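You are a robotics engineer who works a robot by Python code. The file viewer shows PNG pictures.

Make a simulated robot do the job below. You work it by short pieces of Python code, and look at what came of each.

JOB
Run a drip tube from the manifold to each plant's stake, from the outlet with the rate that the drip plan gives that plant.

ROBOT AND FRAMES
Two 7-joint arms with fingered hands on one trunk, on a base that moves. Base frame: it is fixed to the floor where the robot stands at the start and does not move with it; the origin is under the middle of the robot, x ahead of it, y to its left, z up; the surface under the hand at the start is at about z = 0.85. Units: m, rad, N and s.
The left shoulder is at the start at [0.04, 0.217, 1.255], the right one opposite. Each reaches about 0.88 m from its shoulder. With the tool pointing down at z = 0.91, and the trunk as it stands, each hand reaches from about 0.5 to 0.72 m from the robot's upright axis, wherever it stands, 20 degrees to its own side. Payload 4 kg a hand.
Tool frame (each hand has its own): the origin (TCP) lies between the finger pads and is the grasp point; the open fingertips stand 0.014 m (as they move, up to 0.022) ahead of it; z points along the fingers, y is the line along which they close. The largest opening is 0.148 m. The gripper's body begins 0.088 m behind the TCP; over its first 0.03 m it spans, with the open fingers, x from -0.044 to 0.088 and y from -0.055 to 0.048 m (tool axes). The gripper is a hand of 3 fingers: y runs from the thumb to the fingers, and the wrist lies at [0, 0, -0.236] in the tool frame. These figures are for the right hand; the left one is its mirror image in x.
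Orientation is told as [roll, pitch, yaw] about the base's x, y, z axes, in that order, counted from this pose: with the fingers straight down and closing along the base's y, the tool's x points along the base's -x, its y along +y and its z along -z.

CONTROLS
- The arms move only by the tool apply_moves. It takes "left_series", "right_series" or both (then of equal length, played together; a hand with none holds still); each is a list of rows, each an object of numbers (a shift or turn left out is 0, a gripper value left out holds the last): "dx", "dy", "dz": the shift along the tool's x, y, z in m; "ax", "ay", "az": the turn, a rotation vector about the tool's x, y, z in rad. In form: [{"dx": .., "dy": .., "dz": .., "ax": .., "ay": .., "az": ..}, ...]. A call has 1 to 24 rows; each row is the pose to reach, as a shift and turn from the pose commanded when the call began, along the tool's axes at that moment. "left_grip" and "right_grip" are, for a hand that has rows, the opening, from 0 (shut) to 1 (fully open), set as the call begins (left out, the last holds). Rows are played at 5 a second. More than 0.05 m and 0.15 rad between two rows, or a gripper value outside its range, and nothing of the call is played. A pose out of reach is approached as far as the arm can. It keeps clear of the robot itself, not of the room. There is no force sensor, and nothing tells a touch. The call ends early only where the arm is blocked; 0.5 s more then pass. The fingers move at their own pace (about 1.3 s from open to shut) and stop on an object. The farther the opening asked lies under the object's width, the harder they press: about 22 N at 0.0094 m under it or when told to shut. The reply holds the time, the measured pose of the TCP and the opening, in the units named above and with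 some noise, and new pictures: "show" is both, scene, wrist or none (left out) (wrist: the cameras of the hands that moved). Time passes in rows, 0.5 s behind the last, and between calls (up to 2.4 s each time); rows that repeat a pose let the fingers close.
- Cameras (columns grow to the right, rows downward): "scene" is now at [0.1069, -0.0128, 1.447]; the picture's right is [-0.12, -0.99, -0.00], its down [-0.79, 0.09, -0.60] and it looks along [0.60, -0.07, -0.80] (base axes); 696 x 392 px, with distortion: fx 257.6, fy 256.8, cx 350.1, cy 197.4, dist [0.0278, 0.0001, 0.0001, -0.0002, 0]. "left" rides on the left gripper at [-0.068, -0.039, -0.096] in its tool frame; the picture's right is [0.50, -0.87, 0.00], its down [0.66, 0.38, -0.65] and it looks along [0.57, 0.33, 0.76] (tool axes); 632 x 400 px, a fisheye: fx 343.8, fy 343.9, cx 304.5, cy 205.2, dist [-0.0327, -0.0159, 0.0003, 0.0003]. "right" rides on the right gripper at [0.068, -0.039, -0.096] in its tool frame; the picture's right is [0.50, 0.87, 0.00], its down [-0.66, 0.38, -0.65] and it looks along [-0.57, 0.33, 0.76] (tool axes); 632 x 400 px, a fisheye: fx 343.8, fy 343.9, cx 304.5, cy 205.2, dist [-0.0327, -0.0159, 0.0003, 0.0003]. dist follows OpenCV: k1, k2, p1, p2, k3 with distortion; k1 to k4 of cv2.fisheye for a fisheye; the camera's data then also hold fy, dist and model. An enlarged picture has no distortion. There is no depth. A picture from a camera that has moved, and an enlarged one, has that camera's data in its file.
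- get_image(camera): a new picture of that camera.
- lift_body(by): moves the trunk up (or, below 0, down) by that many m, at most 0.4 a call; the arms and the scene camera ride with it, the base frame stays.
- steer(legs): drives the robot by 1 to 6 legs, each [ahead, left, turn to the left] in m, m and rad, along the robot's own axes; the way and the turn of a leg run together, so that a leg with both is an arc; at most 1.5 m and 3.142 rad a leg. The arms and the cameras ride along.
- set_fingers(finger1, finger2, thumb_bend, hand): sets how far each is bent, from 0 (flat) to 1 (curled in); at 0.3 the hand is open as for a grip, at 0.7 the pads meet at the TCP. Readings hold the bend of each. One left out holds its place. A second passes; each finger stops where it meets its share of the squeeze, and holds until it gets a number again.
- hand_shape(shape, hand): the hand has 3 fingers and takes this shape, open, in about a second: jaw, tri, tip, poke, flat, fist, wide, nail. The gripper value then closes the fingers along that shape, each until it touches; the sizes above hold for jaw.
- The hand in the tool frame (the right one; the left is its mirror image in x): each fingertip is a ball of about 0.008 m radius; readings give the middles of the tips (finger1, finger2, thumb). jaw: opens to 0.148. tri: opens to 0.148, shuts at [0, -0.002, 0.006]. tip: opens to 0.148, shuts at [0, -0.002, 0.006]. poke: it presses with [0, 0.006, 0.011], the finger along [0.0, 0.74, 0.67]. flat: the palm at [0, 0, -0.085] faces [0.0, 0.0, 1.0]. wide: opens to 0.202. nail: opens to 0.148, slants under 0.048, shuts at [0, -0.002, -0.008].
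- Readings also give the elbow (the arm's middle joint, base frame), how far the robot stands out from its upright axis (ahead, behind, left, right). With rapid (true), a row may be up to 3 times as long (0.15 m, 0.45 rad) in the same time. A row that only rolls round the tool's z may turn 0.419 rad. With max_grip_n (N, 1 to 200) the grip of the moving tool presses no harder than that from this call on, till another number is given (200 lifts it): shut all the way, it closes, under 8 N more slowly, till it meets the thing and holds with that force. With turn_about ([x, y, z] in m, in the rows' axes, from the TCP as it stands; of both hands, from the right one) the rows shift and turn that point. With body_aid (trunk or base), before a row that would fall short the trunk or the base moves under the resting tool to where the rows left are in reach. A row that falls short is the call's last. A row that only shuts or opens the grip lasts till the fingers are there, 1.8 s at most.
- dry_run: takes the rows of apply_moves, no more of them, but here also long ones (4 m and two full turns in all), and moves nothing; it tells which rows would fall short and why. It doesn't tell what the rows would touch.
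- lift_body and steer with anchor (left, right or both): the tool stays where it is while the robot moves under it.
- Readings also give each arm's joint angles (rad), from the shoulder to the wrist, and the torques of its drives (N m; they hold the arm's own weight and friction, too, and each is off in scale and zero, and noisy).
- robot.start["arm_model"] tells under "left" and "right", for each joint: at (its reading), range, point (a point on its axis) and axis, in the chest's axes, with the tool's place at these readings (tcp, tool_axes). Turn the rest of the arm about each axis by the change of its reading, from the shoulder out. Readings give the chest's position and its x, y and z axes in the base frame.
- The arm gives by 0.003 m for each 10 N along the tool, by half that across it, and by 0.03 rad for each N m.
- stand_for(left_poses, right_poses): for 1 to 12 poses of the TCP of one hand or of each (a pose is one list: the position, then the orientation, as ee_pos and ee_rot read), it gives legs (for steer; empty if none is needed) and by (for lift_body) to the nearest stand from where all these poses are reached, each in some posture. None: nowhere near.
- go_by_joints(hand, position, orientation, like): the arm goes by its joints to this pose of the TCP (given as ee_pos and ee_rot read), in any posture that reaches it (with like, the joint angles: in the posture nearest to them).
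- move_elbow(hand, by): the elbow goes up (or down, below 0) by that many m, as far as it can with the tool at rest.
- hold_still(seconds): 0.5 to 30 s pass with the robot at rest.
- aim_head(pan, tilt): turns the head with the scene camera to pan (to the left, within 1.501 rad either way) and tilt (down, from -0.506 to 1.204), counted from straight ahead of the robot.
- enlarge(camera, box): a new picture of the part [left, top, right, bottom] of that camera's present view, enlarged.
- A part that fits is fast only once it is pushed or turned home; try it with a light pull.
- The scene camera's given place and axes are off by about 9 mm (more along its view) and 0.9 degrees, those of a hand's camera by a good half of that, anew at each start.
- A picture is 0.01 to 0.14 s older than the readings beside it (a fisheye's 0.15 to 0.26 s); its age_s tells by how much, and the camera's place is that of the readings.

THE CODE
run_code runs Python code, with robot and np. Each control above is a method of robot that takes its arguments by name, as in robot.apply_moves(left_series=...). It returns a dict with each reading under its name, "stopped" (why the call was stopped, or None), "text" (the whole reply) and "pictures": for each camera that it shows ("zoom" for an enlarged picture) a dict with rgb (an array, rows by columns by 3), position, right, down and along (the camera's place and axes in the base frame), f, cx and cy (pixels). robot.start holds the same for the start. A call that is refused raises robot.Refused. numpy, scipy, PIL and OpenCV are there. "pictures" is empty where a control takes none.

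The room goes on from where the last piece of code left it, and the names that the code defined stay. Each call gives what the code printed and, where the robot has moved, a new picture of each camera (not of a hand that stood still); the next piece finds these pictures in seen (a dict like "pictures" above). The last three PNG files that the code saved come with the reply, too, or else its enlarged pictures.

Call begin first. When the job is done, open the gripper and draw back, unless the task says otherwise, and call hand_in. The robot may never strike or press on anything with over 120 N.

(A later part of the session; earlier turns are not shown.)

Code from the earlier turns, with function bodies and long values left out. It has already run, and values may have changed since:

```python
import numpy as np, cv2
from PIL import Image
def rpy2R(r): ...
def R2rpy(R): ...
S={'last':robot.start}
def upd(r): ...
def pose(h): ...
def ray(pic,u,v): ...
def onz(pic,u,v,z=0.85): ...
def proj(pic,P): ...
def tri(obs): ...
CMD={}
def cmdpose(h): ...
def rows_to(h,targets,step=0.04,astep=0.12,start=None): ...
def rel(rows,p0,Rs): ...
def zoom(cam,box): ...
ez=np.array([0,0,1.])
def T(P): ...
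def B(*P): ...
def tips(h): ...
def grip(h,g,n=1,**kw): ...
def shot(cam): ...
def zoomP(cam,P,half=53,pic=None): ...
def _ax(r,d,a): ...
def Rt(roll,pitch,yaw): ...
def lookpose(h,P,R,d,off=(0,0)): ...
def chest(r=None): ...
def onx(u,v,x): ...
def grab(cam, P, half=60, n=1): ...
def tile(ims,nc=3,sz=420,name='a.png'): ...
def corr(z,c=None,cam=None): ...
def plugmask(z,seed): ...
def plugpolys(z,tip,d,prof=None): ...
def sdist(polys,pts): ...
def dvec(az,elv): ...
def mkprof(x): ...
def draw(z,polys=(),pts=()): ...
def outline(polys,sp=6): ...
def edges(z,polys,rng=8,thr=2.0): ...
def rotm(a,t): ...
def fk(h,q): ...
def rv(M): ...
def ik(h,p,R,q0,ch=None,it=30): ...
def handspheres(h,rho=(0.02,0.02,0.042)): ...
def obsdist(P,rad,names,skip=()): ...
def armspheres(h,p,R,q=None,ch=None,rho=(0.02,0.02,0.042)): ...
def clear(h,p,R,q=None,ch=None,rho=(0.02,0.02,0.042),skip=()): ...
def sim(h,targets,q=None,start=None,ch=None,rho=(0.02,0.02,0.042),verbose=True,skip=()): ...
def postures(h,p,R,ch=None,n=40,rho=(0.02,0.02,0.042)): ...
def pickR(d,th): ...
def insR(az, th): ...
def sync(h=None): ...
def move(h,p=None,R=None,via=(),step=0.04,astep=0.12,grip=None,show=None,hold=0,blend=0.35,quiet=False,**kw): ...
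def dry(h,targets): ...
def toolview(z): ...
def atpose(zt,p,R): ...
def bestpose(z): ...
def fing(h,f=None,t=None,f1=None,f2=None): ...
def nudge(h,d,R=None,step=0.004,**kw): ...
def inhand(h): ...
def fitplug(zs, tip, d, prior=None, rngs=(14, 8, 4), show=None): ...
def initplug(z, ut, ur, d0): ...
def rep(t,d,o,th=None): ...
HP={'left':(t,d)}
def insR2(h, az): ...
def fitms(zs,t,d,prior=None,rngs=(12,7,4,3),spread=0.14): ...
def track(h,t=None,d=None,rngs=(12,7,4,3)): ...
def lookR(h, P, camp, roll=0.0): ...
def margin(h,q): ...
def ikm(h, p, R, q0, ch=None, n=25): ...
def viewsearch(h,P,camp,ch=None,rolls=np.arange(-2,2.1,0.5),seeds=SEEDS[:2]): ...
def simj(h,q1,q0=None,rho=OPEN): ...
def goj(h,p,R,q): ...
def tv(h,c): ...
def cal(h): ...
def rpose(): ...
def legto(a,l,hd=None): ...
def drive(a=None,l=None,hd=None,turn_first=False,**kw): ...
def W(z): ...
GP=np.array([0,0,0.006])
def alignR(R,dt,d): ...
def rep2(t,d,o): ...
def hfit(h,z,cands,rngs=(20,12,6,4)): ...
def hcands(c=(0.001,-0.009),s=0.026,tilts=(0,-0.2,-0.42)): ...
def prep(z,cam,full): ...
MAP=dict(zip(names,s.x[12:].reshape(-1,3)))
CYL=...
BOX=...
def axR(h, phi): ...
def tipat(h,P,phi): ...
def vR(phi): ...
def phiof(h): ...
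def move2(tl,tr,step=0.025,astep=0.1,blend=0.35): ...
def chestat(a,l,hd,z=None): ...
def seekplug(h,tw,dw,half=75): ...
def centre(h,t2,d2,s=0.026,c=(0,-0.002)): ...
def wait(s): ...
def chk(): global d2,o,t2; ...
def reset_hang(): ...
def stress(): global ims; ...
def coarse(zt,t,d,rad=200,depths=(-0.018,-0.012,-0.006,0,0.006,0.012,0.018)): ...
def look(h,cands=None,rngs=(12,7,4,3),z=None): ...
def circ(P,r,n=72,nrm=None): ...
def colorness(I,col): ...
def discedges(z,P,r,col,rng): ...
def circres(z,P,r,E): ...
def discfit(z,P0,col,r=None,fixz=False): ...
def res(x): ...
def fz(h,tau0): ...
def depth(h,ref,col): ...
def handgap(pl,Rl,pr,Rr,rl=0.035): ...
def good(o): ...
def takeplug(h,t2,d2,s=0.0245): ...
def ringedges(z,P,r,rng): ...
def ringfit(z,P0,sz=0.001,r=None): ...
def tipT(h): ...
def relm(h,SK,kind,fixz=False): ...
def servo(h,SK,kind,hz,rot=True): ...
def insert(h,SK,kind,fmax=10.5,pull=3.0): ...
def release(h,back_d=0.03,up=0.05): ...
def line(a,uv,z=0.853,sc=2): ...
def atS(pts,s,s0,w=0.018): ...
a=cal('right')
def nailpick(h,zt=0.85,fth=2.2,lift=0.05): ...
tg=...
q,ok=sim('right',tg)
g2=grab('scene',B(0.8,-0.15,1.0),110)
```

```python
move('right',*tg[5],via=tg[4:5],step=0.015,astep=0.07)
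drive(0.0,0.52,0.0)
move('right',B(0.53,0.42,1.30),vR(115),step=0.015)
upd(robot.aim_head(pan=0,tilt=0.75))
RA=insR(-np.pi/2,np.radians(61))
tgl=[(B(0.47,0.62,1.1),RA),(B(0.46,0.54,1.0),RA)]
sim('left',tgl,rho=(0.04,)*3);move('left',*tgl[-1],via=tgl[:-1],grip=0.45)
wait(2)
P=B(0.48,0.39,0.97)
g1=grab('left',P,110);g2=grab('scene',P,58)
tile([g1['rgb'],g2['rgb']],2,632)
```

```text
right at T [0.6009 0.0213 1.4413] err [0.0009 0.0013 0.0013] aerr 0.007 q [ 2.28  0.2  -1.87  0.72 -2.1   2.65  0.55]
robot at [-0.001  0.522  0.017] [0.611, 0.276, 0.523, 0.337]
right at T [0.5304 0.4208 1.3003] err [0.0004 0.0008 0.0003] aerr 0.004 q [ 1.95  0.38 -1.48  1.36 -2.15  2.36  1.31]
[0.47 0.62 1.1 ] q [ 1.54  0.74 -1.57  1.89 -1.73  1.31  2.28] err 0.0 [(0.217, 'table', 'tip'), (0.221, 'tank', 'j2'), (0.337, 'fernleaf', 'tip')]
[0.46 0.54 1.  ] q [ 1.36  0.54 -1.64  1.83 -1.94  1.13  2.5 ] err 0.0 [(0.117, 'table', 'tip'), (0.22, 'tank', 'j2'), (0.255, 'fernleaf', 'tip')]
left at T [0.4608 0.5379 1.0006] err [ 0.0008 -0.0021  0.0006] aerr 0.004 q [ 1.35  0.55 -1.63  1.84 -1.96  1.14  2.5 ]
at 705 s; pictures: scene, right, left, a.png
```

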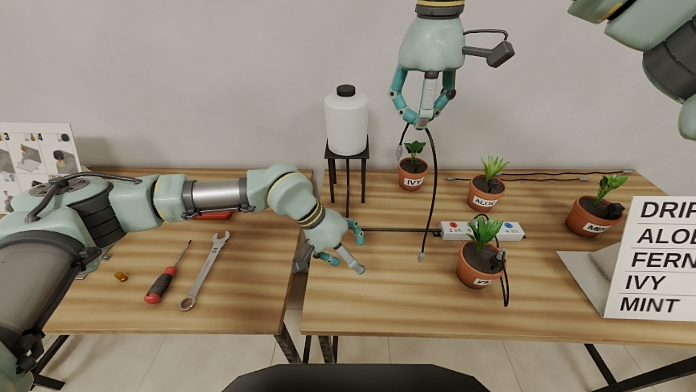

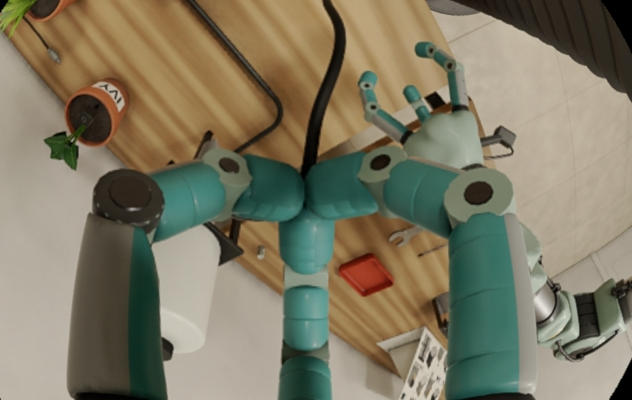

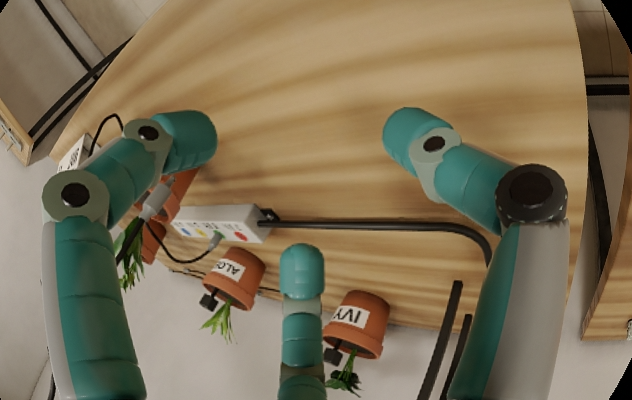

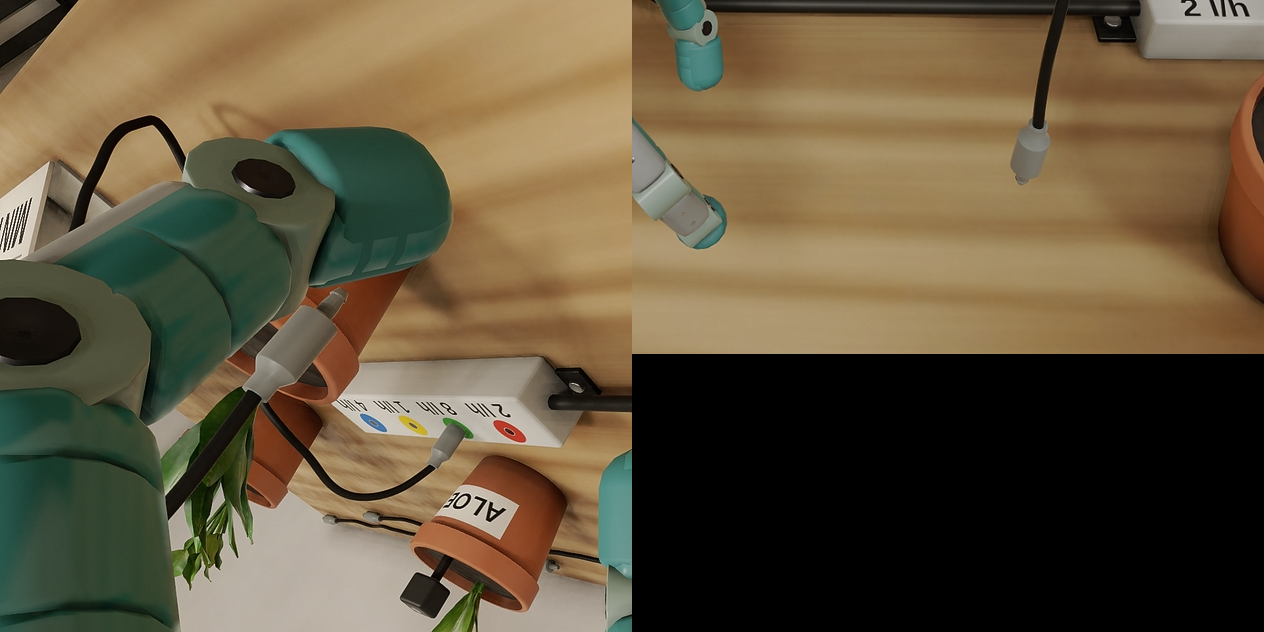

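```python
def approach(g1,ut,ur,tilt=29,az=-90):
    w1=W(g1);tw,dw=initplug(w1,ut,ur,-ez);tw,dw,o=fitms([w1],tw,dw);print(T(tw),T(dw),o['n'],o['med'],o['score'])
    assert o['score']>0.6*sum(o['n']) and dw[2]<-0.9
    RA=insR(np.radians(az),np.radians(90-tilt));hh=B(np.cos(np.radians(az)),np.sin(np.radians(az)),0)
    pg=tw-dw*0.0245-RA@GP
    print('dir in tool',RA.T@dw,handgap(pg,RA,*CMD['right']));sim('left',[(pg,RA)],rho=(0.04,)*3)
    move('left',pg-hh*0.035,RA,step=0.02)
    t2,d2,o,tw,dw=seekplug('left',tw,dw);assert good(o);return t2,d2
t2,d2=approach(g1,(342,292),(252,393))
print(takeplug('left',t2,d2))
```

```text
[0.4735 0.3695 0.958 ] [-0.0376  0.0773 -0.9963] [64] 0.31 54
dir in tool [-0.0376 -0.5506  0.8339] (0.057, 'wrist', 'tip')
[0.4744 0.3705 0.9877] q [ 1.33  0.08 -1.63  1.46 -2.01  1.14  2.6 ] err 0.0 [(0.085, 'fernleaf', 'tip'), (0.096, 'fernpot', 'tip'), (0.105, 'table', 'tip')]
left at T [0.4749 0.4048 0.9871] err [ 0.0005 -0.0007 -0.0006] aerr 0.005 q [ 1.33  0.19 -1.63  1.57 -2.01  1.14  2.61]
tool [-0.0009  0.0176  0.0422] [-0.019  -0.4973  0.8674] world [0.4731 0.37   0.9583] [-0.0177  0.0168 -0.9997] [164] 0.47 138
tip [-0.0015 -0.0108  0.0281] tilt x,y [ -0.6 -28.9] at tips s 0.0252 xy [-0.0013  0.0014] [159] 0.35 141
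tip [ 0.0003 -0.0119  0.0282] tilt x,y [ -0.5 -28.9] at tips s 0.0253 xy [0.0005 0.0003] [158] 0.42 145
tip [ 0.0003 -0.0118  0.0283] tilt x,y [ -0.7 -28.8] at tips s 0.0255 xy [0.0006 0.0005] [135] 0.45 114
left tri 0.0104 [0.67, 0.67, 0.67] [[-0.0111, 0.006, 0.0062], [0.0113, 0.0062, 0.0066], [-0.0001, -0.0129, 0.0067]]
tip [ 0.0005 -0.0056  0.0302] tilt x,y [  0.5 -14.1] at tips s 0.0249 xy [0.0003 0.0004] [96] 0.09 85
True
at 721 s; pictures: scene, left, a.png
```

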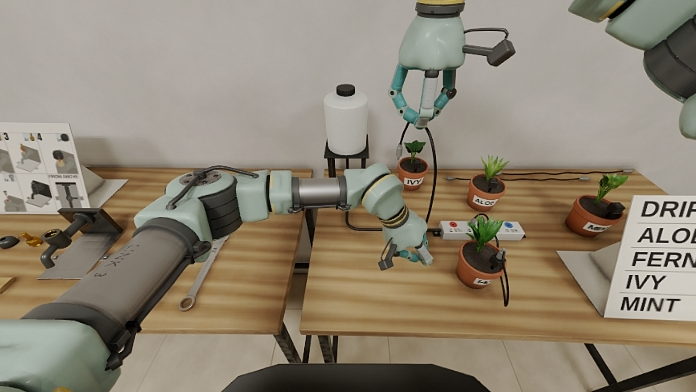

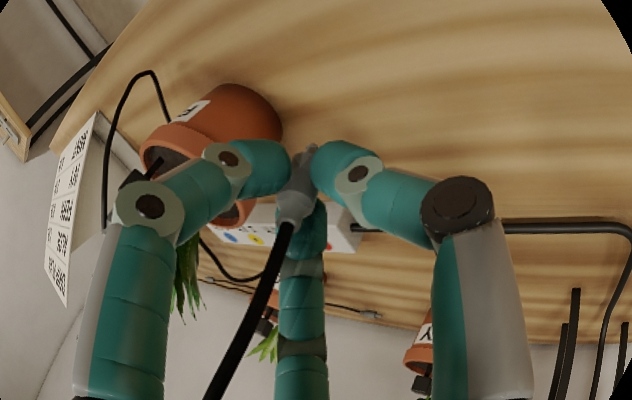

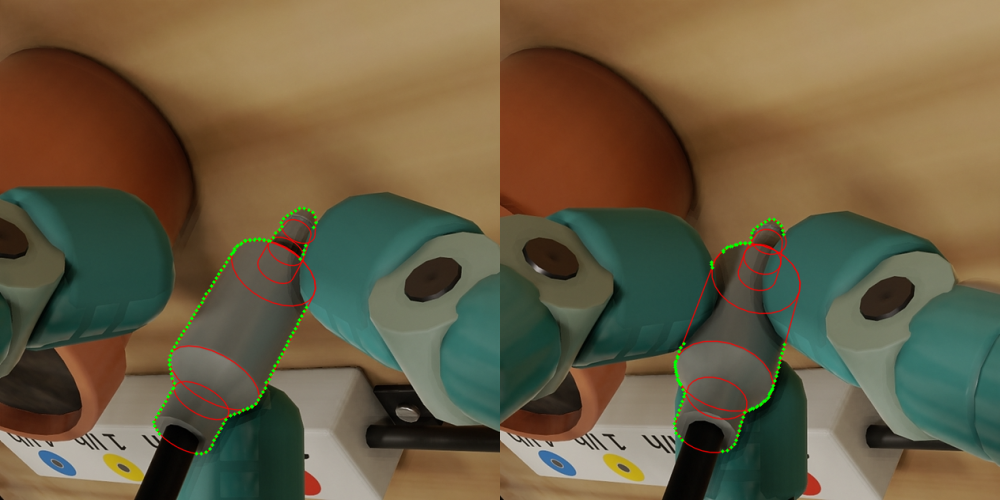

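```python
t2,d2=HP['left'];ims=[];RB=vR(100)
def tomanifold(SK,phi,stand,dB=(0.0,-0.18),RB=RB):
    a0,l0,_=rpose();off=B(stand[0]-a0,stand[1]-l0,0);s=T(SK)
    pA,RA_=CMD['left'];pB,RB_=CMD['right']
    move2((pA+B(0,0.03,0.07),RA_),(pB+B(0,-0.07,0.0),RB_),step=0.012)
    if not chk():return False
    move2(tipat('left',B(0.48,0.46,1.08),270),(B(0.51,0.27,1.28),RB_),step=0.012,astep=0.05)
    if not chk():return False
    HP['left']=(t2,d2)
    tl=tipat('left',B(s[0],s[1],1.10)-off,phi);tr=(B(s[0]+dB[0],s[1]+dB[1],1.29)-off,RB)
    qL,ok1=sim('left',[tl],rho=(0.013,)*3);qR,ok2=sim('right',[tr]);ch=chestat(*stand,0)
    ok3=sim('left',[tipat('left',SK-ez*0.012,phi)],q=qL,start=(tl[0]+off,tl[1]),ch=ch,rho=(0.013,)*3)[1]
    ok4=sim('right',[(B(s[0]+dB[0],s[1]+dB[1],1.10),RB)],q=qR,start=(tr[0]+off,RB),ch=ch,rho=(0.02,)*3)[1]
    print(handgap(*tl,*tr,0.013))
    if not(ok1 and ok2 and ok3 and ok4):return False
    move2(tl,tr,step=0.015,astep=0.06)
    if not chk():return False
    drive(stand[0],stand[1],0.0,turn_first=True);upd(robot.aim_head(pan=0.1,tilt=0.85))
    return chk()
MAP['yellow']=B(0.6595,0.1085,0.886)
print(tomanifold(MAP['yellow'],228,(0.12,0.0),(0.005,-0.18)))
tile(ims[-2:],2,400)
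```

```text
left at T [0.4724 0.4022 1.0593] phi 270 q [ 1.47  0.19 -1.58  1.64 -1.94  1.23  2.64]
right at T [0.5315 0.3522 1.3008] phi 115 q [ 1.98  0.53 -1.53  1.42 -2.14  2.37  1.21]
left tri 0.0102 [0.67, 0.67, 0.67] [[-0.0122, 0.0054, 0.0059], [0.0107, 0.0065, 0.0053], [-0.0001, -0.0129, 0.0067]]
tip [ 0.0011 -0.006   0.0303] tilt x,y [  2.5 -15.2] at tips s 0.0252 xy [0.     0.0006] [99] 0.15 86
left at T [0.4803 0.4614 1.109 ] phi 270 q [ 1.68  0.2  -1.66  1.62 -1.85  1.49  2.52]
right at T [0.5102 0.2708 1.2802] phi 115 q [ 1.96  0.74 -1.53  1.57 -2.17  2.37  1.14]
left tri 0.0112 [0.67, 0.68, 0.67] [[-0.0122, 0.0054, 0.0059], [0.0105, 0.0061, 0.0047], [0.0001, -0.0128, 0.0046]]
tip [ 0.0014 -0.0057  0.0302] tilt x,y [  2.6 -15.3] at tips s 0.0251 xy [0.0003 0.0009] [105] 0.43 90
[0.54   0.632  1.1306] q [ 1.77  0.38 -1.83  1.26 -1.62  1.79  1.08] err 0.0 [(0.152, 'tank', 'palm'), (0.217, 'fernleaf', 'tip'), (0.246, 'table', 'tip')]
[0.5434 0.4501 1.29  ] q [ 1.89  0.29 -1.44  1.26 -2.23  2.38  1.54] err 0.0 [(0.178, 'tank', 'j2'), (0.208, 'fernleaf', 'tip'), (0.29, 'fernstake', 'tip')]
[0.6611 0.1103 0.9046] q [ 1.36  0.31 -1.86  1.03 -1.7   1.46  1.07] err 0.0 [(0.001, 'man', 'tip'), (0.027, 'aloestake', 'palm'), (0.03, 'aloepot', 'j2')]
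[ 0.6645 -0.0715  1.1   ] q [ 1.5   0.32 -1.4   1.43 -2.38  2.11  1.77] err 0.0 [(0.046, 'signC', 'j2'), (0.076, 'mintleaf', 'tip'), (0.093, 'signB', 'tip')]
(0.121, 'wrist', 'j2')
left at T [0.5392 0.6323 1.1304] phi 228 q [ 1.77  0.4  -1.82  1.3  -1.63  1.79  1.1 ]
right at T [0.5428 0.4514 1.2895] phi 100 q [ 1.91  0.3  -1.45  1.29 -2.21  2.37  1.57]
left tri 0.0112 [0.67, 0.68, 0.67] [[-0.0122, 0.0054, 0.0059], [0.0105, 0.0061, 0.0047], [-0.0006, -0.0127, 0.0064]]
tip [ 0.0014 -0.0057  0.0299] tilt x,y [  2.8 -14.4] at tips s 0.0247 xy [0.0002 0.0004] [105] 0.09 98
robot at [ 0.121  0.008 -0.003] [0.642, 0.276, 0.407, 0.367]
left tri 0.0111 [0.67, 0.67, 0.67] [[-0.0114, 0.0063, 0.0055], [0.0108, 0.0056, 0.0053], [-0.0006, -0.0127, 0.0064]]
tip [ 0.001  -0.0063  0.0301] tilt x,y [  1.6 -15.3] at tips s 0.0249 xy [0.0003 0.0003] [103] 0.1 90
True
at 750 s; pictures: scene, right, left, a.png
```

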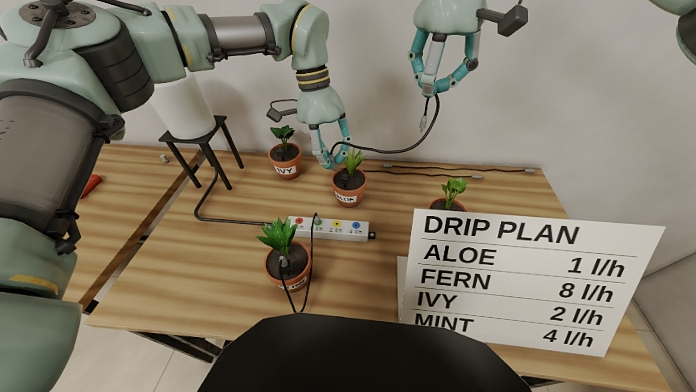

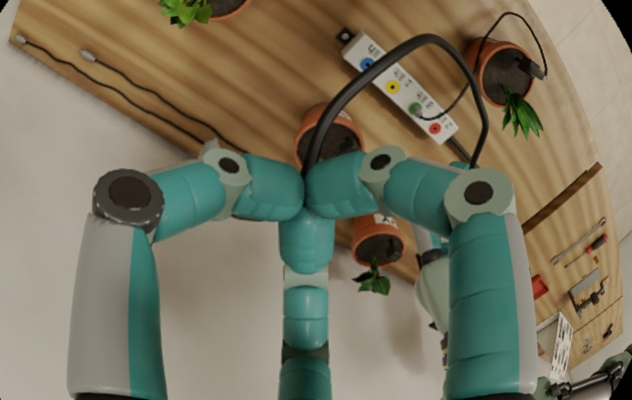

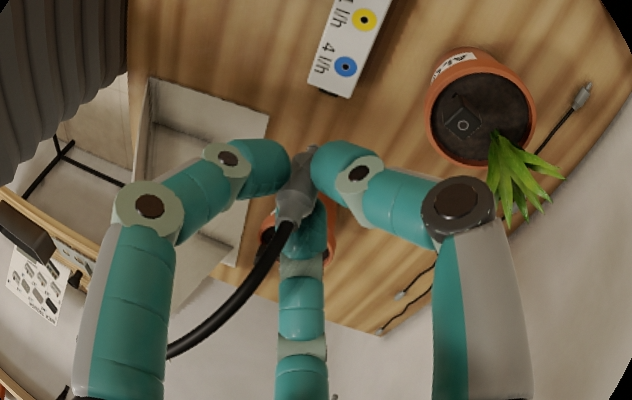

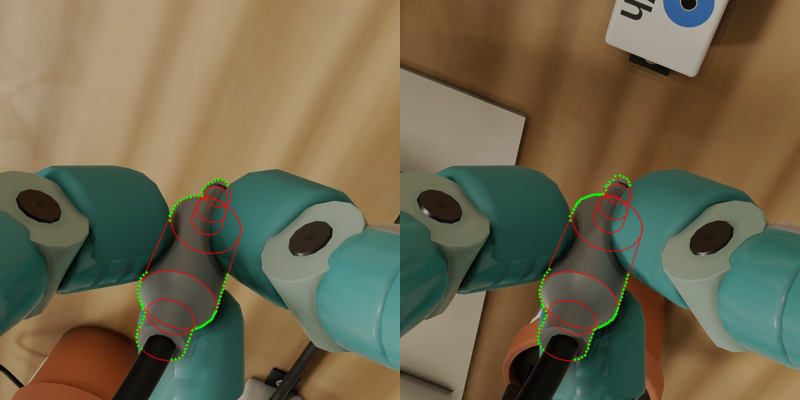

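```python
import inspect
print(T(CMD['left'][0]),T(CMD['right'][0]),rpose())
```

```text
[0.6617 0.1088 1.1315] [ 0.661  -0.0726  1.2911] (np.float64(0.12103685949025032), np.float64(0.007650401606281929), -0.0030000000000000027)
at 750 s; pictures: none, as the robot has not moved
```

```python
SK=MAP['yellow'];HP['left']=(t2,d2);ims=[]
for hz in (0.12,0.06,0.03):
    move2(tipat('left',SK+ez*hz,228),(B(0.665,-0.072,1.09+hz),RB),step=0.015)
    ok=chk()
    if not (ok and S['ok']):break
    HP['left']=(t2,d2)
tile(ims,3,450)
```

```text
left at T [0.6609 0.1102 1.0342] phi 228 q [ 1.6   0.42 -1.82  1.32 -1.69  1.6   1.19]
right at T [ 0.6652 -0.0711  1.2095] phi 100 q [ 1.74  0.33 -1.42  1.41 -2.26  2.25  1.7 ]
left tri 0.0111 [0.67, 0.67, 0.67] [[-0.0114, 0.0063, 0.0055], [0.0108, 0.0056, 0.0053], [-0.0006, -0.0127, 0.0064]]
tip [ 0.001  -0.0067  0.0303] tilt x,y [  1.1 -15.7] at tips s 0.0252 xy [0.0006 0.0001] [103] 0.43 87
left at T [0.6594 0.1094 0.9757] phi 228 q [ 1.49  0.4  -1.82  1.27 -1.71  1.51  1.19]
right at T [ 0.665  -0.0726  1.1494] phi 100 q [ 1.62  0.35 -1.42  1.47 -2.3   2.16  1.77]
left tri 0.0111 [0.67, 0.67, 0.67] [[-0.0114, 0.0063, 0.0055], [0.0108, 0.0056, 0.0053], [-0.0006, -0.0127, 0.0064]]
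tip [ 0.0008 -0.0061  0.0301] tilt x,y [  1.1 -15. ] at tips s 0.025 xy [0.0003 0.0004] [105] 0.1 93
left at T [0.66   0.1098 0.9467] phi 228 q [ 1.44  0.39 -1.83  1.24 -1.74  1.46  1.2 ]
right at T [ 0.6647 -0.0723  1.1198] phi 100 q [ 1.56  0.36 -1.43  1.48 -2.32  2.11  1.8 ]
left tri 0.0111 [0.67, 0.67, 0.67] [[-0.0114, 0.0063, 0.0055], [0.0108, 0.0056, 0.0053], [-0.0006, -0.0127, 0.0064]]
tip [ 0.0009 -0.0061  0.0301] tilt x,y [  1.2 -14.9] at tips s 0.025 xy [0.0004 0.0004] [105] 0.32 97
at 756 s; pictures: scene, right, left, a.png
```

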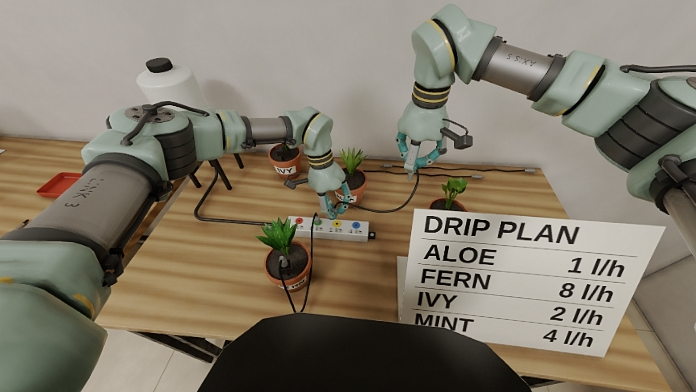

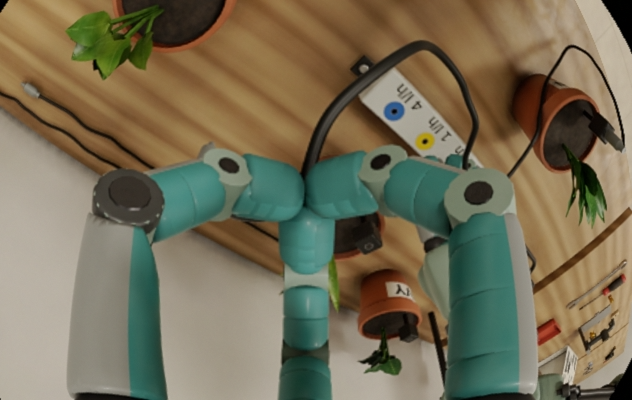

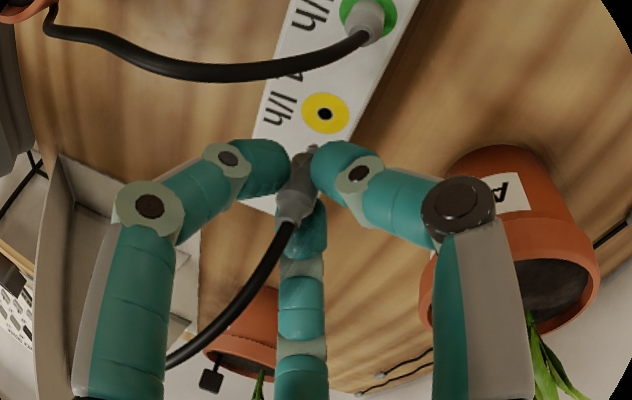

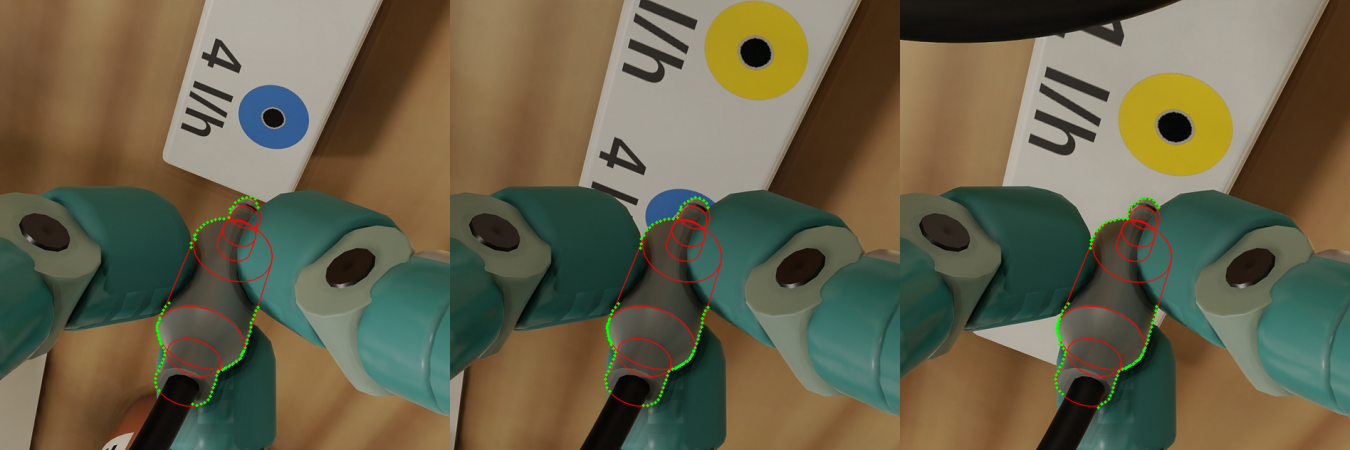

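```python
P,tw,dw=relm('left',SK,'yellow')
z=robot.enlarge(camera='scene',box=[300,110,480,250])['pictures']['zoom']
tile([S['im'],z['rgb']],2,650)
```

```text
tip [ 0.0009 -0.006   0.0301] tilt x,y [  1.3 -14.8] at tips s 0.0249 xy [0.0003 0.0003] [105] 0.47 98
  hole [0.6586 0.1073 0.8877] tip-hole mm [ 0.6  2.  29.4] lean deg [-0.  -0.2] edges 72 0.21 plug ok True
at 756 s; pictures: a.png
```

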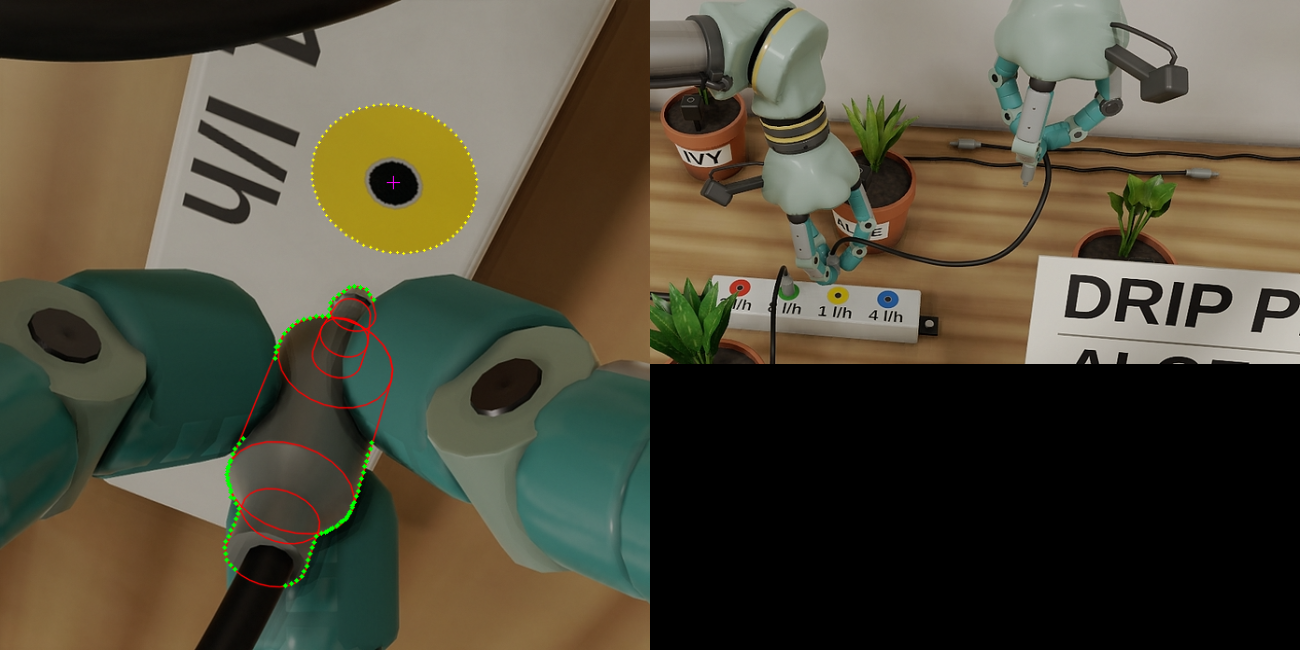

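```python
move('right',B(0.665,-0.068,1.10),RB,step=0.01)
SK=servo('left',SK,'yellow',0.010);SK=servo('left',SK,'yellow',0.007,False);SK=servo('left',SK,'yellow',0.002,False)
P,tw,dw=relm('left',SK,'yellow');tile([S['im']],1,600)
```

```text
right at T [ 0.6652 -0.0679  1.0995] err [ 0.0002  0.0001 -0.0005] aerr 0.002 q [ 1.52  0.35 -1.43  1.48 -2.34  2.08  1.82]
tip [ 0.0017 -0.0057  0.03  ] tilt x,y [  3.6 -14.3] at tips s 0.0248 xy [0.0001 0.0004] [103] 0.05 94
  hole [0.6585 0.1075 0.8876] tip-hole mm [ 1.2  0.9 29.7] lean deg [ 1.4 -2.1] edges 72 0.25 plug ok True
tip [ 0.0014 -0.0058  0.0298] tilt x,y [  2.9 -14. ] at tips s 0.0246 xy [0.0001 0.0002] [104] 0.4 94
  hole [0.6577 0.1078 0.8848] tip-hole mm [ 0.6  0.  12.9] lean deg [-0.7  0.3] edges 52 0.24 plug ok True
tip [ 0.0007 -0.0064  0.0302] tilt x,y [  0.3 -15.4] at tips s 0.0251 xy [0.0005 0.0003] [104] 0.39 94
  hole [0.6585 0.1076 0.8857] tip-hole mm [-1.   1.1  5.7] lean deg [-1.7  3. ] edges 42 0.24 plug ok True
tip [ 0.0007 -0.0063  0.0303] tilt x,y [  0.3 -15.4] at tips s 0.0252 xy [0.0006 0.0004] [103] 0.37 81
  hole [0.6584 0.1073 0.887 ] tip-hole mm [0.1 0.2 0.7] lean deg [-1.7  3. ] edges 39 0.31 plug ok True
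at 760 s; pictures: scene, right, left, a.png
```

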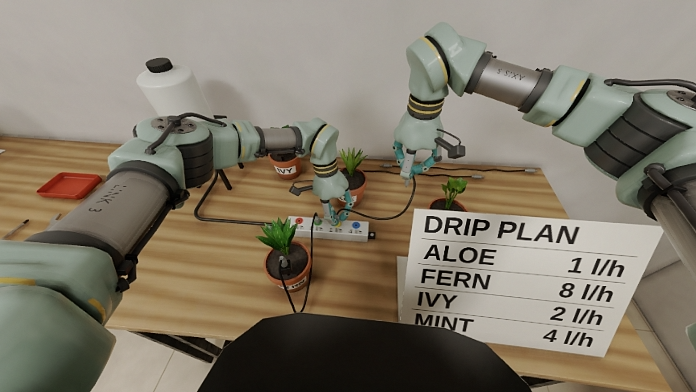

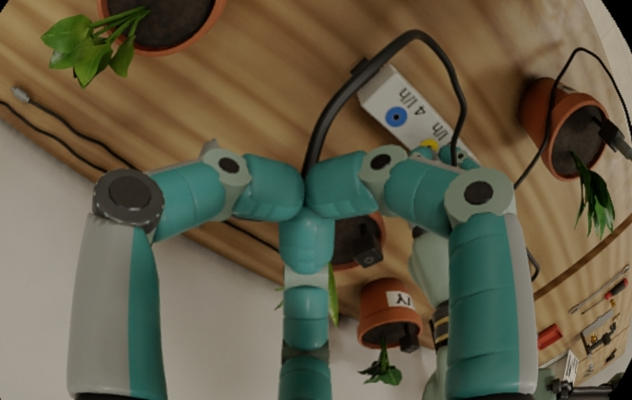

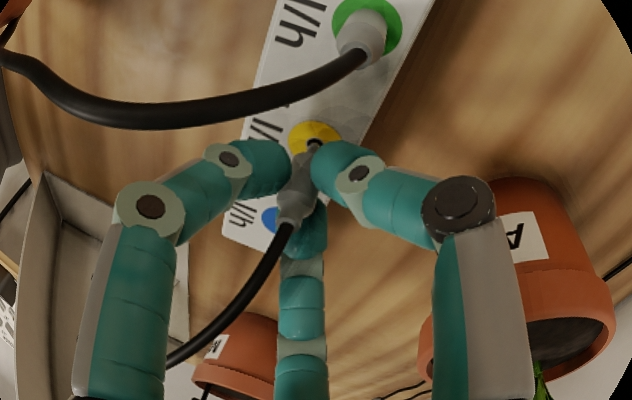

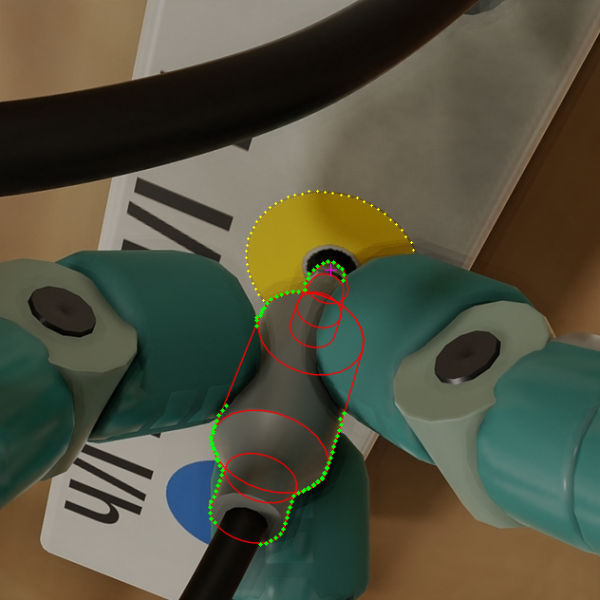

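```python
dm=np.array([np.tan(np.radians(1.0)),np.tan(np.radians(-15.1)),1]);dm/=np.linalg.norm(dm)
p_,R_=CMD['left'];tw=p_+R_@tipT('left');R2=alignR(R_,dm,-ez)
move('left',tw+ez*0.002-R2@tipT('left'),R2,step=0.004,blend=0,quiet=True);wait(0.6)
SK=servo('left',SK,'yellow',0.002,False)
ok=insert('left',SK,'yellow');print(ok)
```

```text
tip [ 0.0007 -0.0063  0.0302] tilt x,y [  0.4 -15.2] at tips s 0.0251 xy [0.0005 0.0003] [103] 0.44 91
  hole [0.6587 0.108  0.8871] tip-hole mm [-0.2 -0.5  2.7] lean deg [-0.4  0.5] edges 42 0.34 plug ok True
tip [ 0.0007 -0.0063  0.0301] tilt x,y [  0.5 -15.1] at tips s 0.025 xy [0.0004 0.0002] [105] 0.33 93
  hole [0.6591 0.1082 0.8871] tip-hole mm [-0.3 -0.3  2. ] lean deg [-0.3  0.3] edges 41 0.27 plug ok True
tip [ 0.001  -0.0053  0.0304] tilt x,y [  2.1 -11.9] at tips s 0.0249 xy [ 0.0001 -0.0001] [100] 0.43 85
  hole [0.6589 0.1075 0.8871] tip-hole mm [-0.6 -0.5  0.1] lean deg [-1.3 -3.1] edges 38 0.32 plug ok True
cmd depth -0.0 slip -0.2 est 0.2 F [ 0.1  0.2 -0. ]
tip [ 0.0004 -0.0065  0.0303] tilt x,y [  0.3 -15. ] at tips s 0.0251 xy [0.0002 0.0001] [105] 0.43 85
  hole [0.6589 0.1078 0.8871] tip-hole mm [ 0.   0.7 -2.1] lean deg [-0.5  0.4] edges 31 0.29 plug ok True
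cmd depth 2.0 slip -0.1 est 1.4 F [0.4 1.3 1.6]
tip [ 0.0003 -0.0066  0.03  ] tilt x,y [  0.4 -15.2] at tips s 0.0249 xy [ 0.0001 -0.0001] [104] 0.46 87
  hole [0.659  0.1089 0.8871] tip-hole mm [-0.  -0.5 -3.9] lean deg [-0.3  0.5] edges 30 0.45 plug ok True
cmd depth 4.0 slip 0.1 est 3.2 F [0.6 0.9 1.6]
cmd depth 6.0 slip 0.4 est 4.4 F [0.8 1.3 2.9]
cmd depth 8.0 slip 0.2 est 6.3 F [0.5 0.9 3.6]
cmd depth 10.0 slip 0.5 est 7.2 F [0.3 1.2 5.7]
cmd depth 12.0 slip 0.7 est 8.3 F [0.2 1.5 7.3]
cmd depth 14.0 slip 0.9 est 10.6 F [-0.7  1.1  6.2]
cmd depth 15.5 slip 0.9 est 12.1 F [-0.4  1.   6.2]
cmd depth 17.0 slip 0.8 est 13.8 F [-0.3  0.8  5.9]
cmd depth 18.5 slip 0.9 est 13.8 F [-0.4  1.7  9.5]
 up 2 F [-0.3  1.5  6.6]
 up 4 F [0.1 0.6 3.9]
 up 6 F [0.6 0.7 0.2]
 up 8 F [ 1.2  1.2 -1.9]
 up 10 F [ 0.5  0.1 -5.8]
rest F [ 0.2  0.7 -1.9]
True
at 771 s; pictures: scene, left, a.png
```

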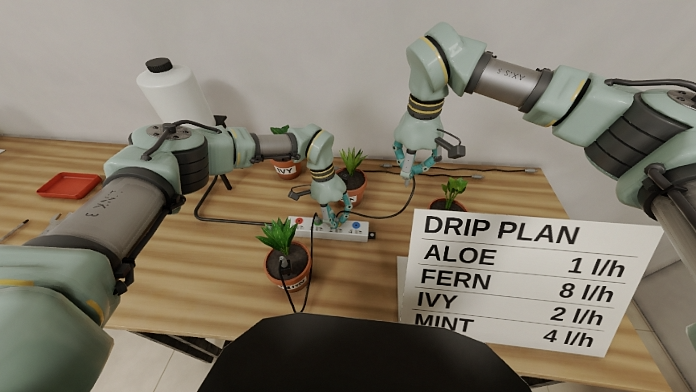

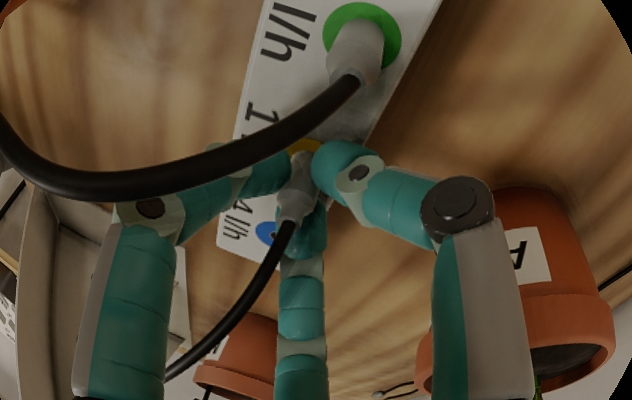

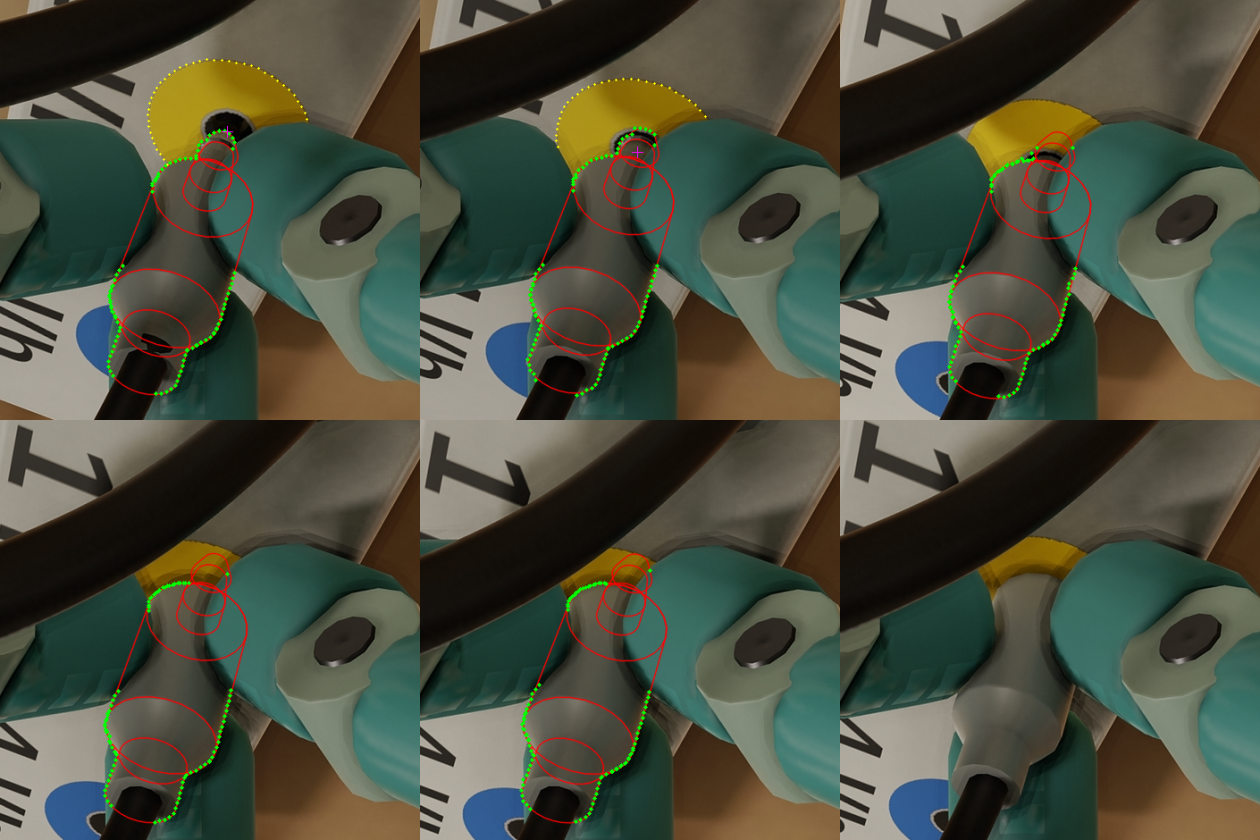

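```python
z=release('left');z2=robot.enlarge(camera='scene',box=[270,150,450,270])['pictures']['zoom']
tile([z['rgb'],z2['rgb']],2,650);print(T(CMD['left'][0]))
```

```text
[0.6855 0.1367 0.9858]
at 776 s; pictures: scene, left, a.png
```

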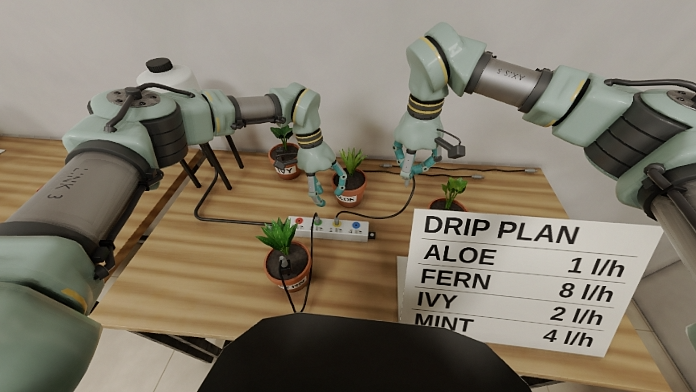

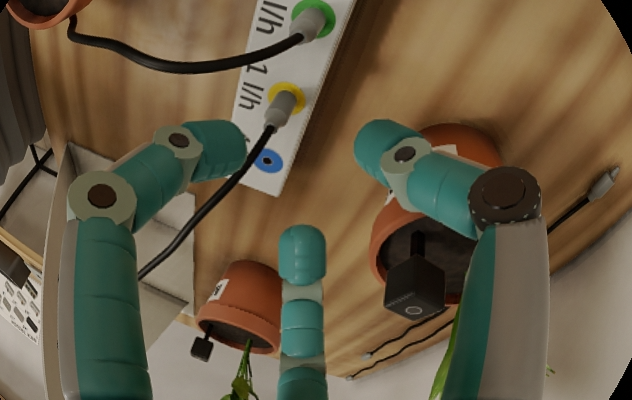

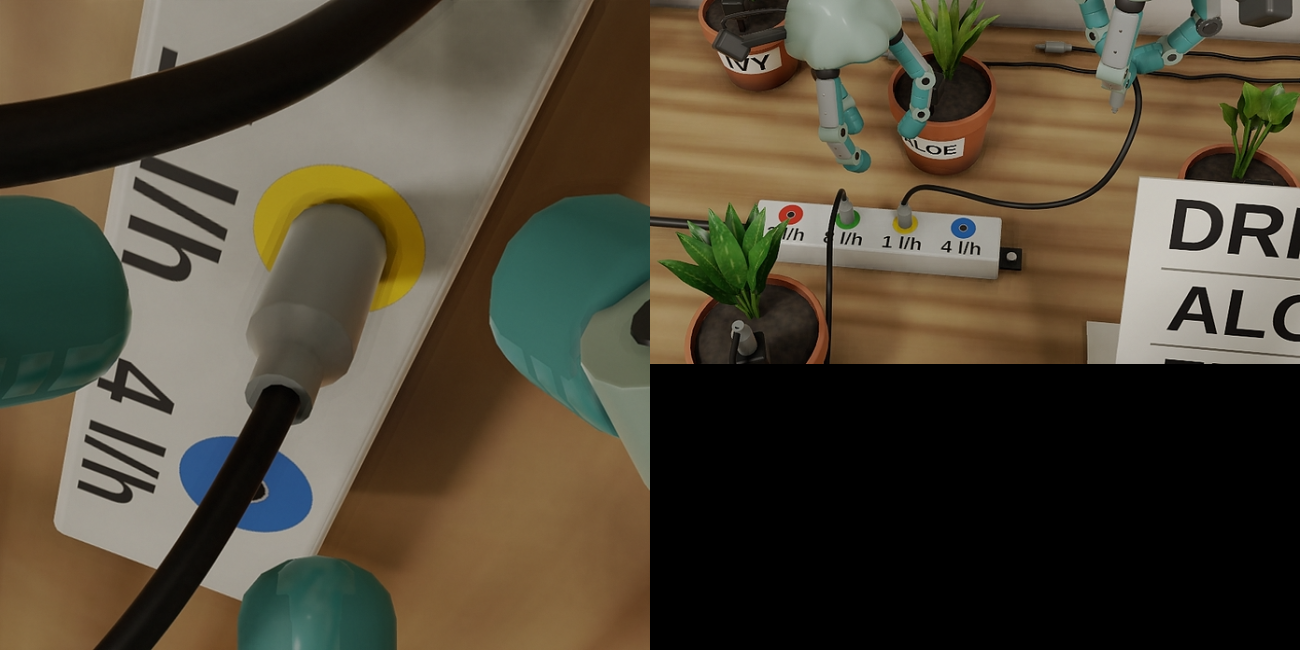

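```python
RA=insR(-np.pi/2,np.radians(68))
pl,Rl=CMD['left']
sim('left',[(B(0.67,0.17,1.10),Rl),(B(0.60,0.45,1.12),RA)])
sim('right',[(B(0.65,0.02,1.16),vR(130)),(B(0.62,0.12,1.17),vR(205))])
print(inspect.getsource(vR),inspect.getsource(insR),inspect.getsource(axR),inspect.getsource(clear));print(CYL,BOX)
```

```text
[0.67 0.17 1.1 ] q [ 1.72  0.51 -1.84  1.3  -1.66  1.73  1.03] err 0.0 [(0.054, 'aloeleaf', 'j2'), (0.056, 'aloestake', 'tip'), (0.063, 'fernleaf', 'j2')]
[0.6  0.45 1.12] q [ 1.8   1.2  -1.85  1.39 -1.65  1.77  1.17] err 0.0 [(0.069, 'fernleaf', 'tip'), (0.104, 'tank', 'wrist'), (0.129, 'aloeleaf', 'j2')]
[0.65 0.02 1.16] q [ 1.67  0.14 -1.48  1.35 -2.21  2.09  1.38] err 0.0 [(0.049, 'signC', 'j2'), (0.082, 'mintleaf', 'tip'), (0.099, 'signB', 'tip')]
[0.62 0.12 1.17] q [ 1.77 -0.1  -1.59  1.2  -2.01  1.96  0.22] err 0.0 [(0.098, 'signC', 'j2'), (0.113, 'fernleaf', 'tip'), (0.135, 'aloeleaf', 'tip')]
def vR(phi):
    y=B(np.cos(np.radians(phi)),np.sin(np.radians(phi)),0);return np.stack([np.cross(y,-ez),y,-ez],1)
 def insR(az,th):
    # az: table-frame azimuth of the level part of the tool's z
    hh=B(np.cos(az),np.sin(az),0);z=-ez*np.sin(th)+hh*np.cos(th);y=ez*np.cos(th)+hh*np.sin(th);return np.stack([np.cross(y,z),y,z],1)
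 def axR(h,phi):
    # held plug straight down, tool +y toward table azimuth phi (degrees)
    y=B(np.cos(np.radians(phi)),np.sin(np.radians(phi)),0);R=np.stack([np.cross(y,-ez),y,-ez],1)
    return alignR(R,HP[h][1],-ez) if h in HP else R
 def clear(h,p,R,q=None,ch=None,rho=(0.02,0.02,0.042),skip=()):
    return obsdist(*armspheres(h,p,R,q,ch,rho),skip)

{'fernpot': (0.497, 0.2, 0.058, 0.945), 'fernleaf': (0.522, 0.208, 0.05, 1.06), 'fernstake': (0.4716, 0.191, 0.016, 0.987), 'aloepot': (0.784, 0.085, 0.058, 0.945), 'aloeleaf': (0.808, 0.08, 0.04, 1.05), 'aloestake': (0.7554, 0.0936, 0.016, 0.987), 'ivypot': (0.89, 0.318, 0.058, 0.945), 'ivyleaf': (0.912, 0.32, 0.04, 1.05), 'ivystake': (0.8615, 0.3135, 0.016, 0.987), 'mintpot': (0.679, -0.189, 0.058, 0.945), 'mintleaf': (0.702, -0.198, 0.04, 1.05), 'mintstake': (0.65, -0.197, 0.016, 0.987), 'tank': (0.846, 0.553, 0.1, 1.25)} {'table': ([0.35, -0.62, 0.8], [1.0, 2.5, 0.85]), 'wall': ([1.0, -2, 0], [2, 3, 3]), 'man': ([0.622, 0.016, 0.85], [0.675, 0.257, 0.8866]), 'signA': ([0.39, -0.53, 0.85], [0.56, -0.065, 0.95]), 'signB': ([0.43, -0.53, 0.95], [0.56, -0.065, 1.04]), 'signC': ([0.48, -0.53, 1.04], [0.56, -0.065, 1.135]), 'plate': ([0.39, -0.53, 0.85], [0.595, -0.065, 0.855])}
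at 776 s; pictures: none, as the robot has not moved
```

```python
move('left',B(0.60,0.45,1.12),RA,via=[(B(0.67,0.17,1.10),Rl)],step=0.03)
move('right',B(0.62,0.12,1.17),vR(205),via=[(B(0.65,0.02,1.16),vR(130))],step=0.015,astep=0.1)
```

```text
left at T [0.5995 0.451  1.1206] err [-0.0005  0.001   0.0006] aerr 0.006 q [ 1.78  1.21 -1.81  1.39 -1.67  1.78  1.17]
right at T [0.6208 0.1188 1.1704] err [ 0.0008 -0.0012  0.0004] aerr 0.008 q [ 1.78 -0.1  -1.6   1.2  -2.    1.96  0.23]
at 786 s; pictures: scene, right, left
```

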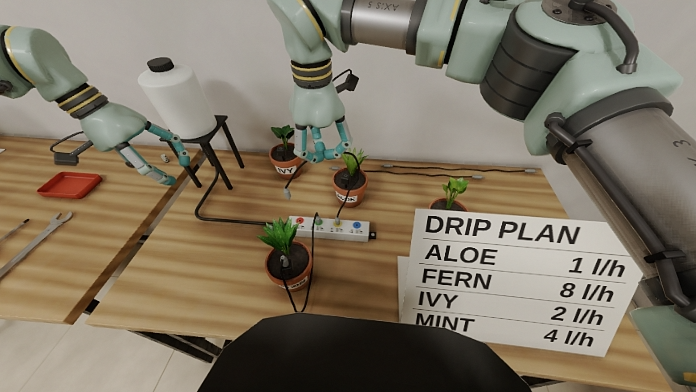

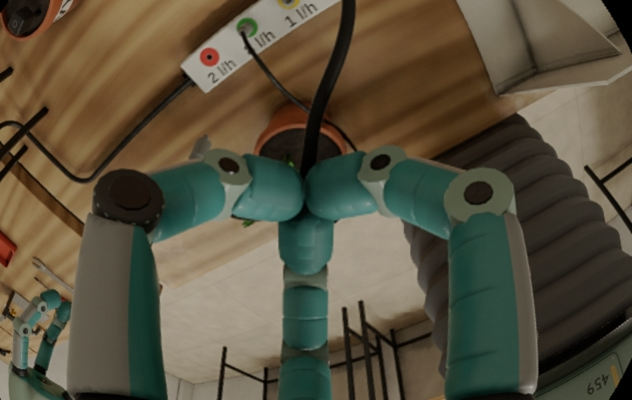

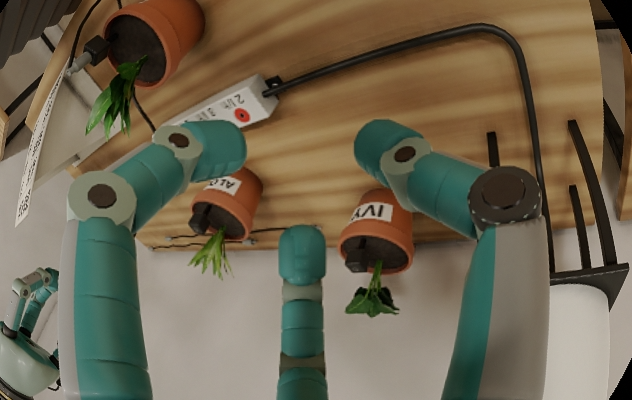

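```python
drive(0.04,0.21,anchor='right')
print(T(CMD['left'][0]),T(CMD['right'][0]))
sim('right',[(B(0.61,0.215,1.17),vR(205))]);sim('left',[(B(0.60,0.43,1.05),RA)],rho=(0.04,)*3)
print(handgap(B(0.60,0.43,1.05),RA,B(0.61,0.215,1.17),vR(205)))
```

```text
robot at [0.037 0.21  0.001] [0.673, 0.276, 0.615, 0.369]
[0.5142 0.6546 1.1218] [0.617  0.121  1.1711]
[0.61  0.215 1.17 ] q [ 1.77  0.09 -1.66  1.11 -2.    1.95 -0.06] err 0.0 [(0.099, 'fernleaf', 'tip'), (0.169, 'aloeleaf', 'tip'), (0.171, 'signC', 'j2')]
[0.6  0.43 1.05] q [ 1.58  0.75 -1.75  1.41 -1.61  1.39  1.74] err 0.0 [(0.095, 'tank', 'wrist'), (0.148, 'fernleaf', 'tip'), (0.171, 'table', 'tip')]
(0.181, 'palm', 'j2')
at 791 s; pictures: scene, left
```

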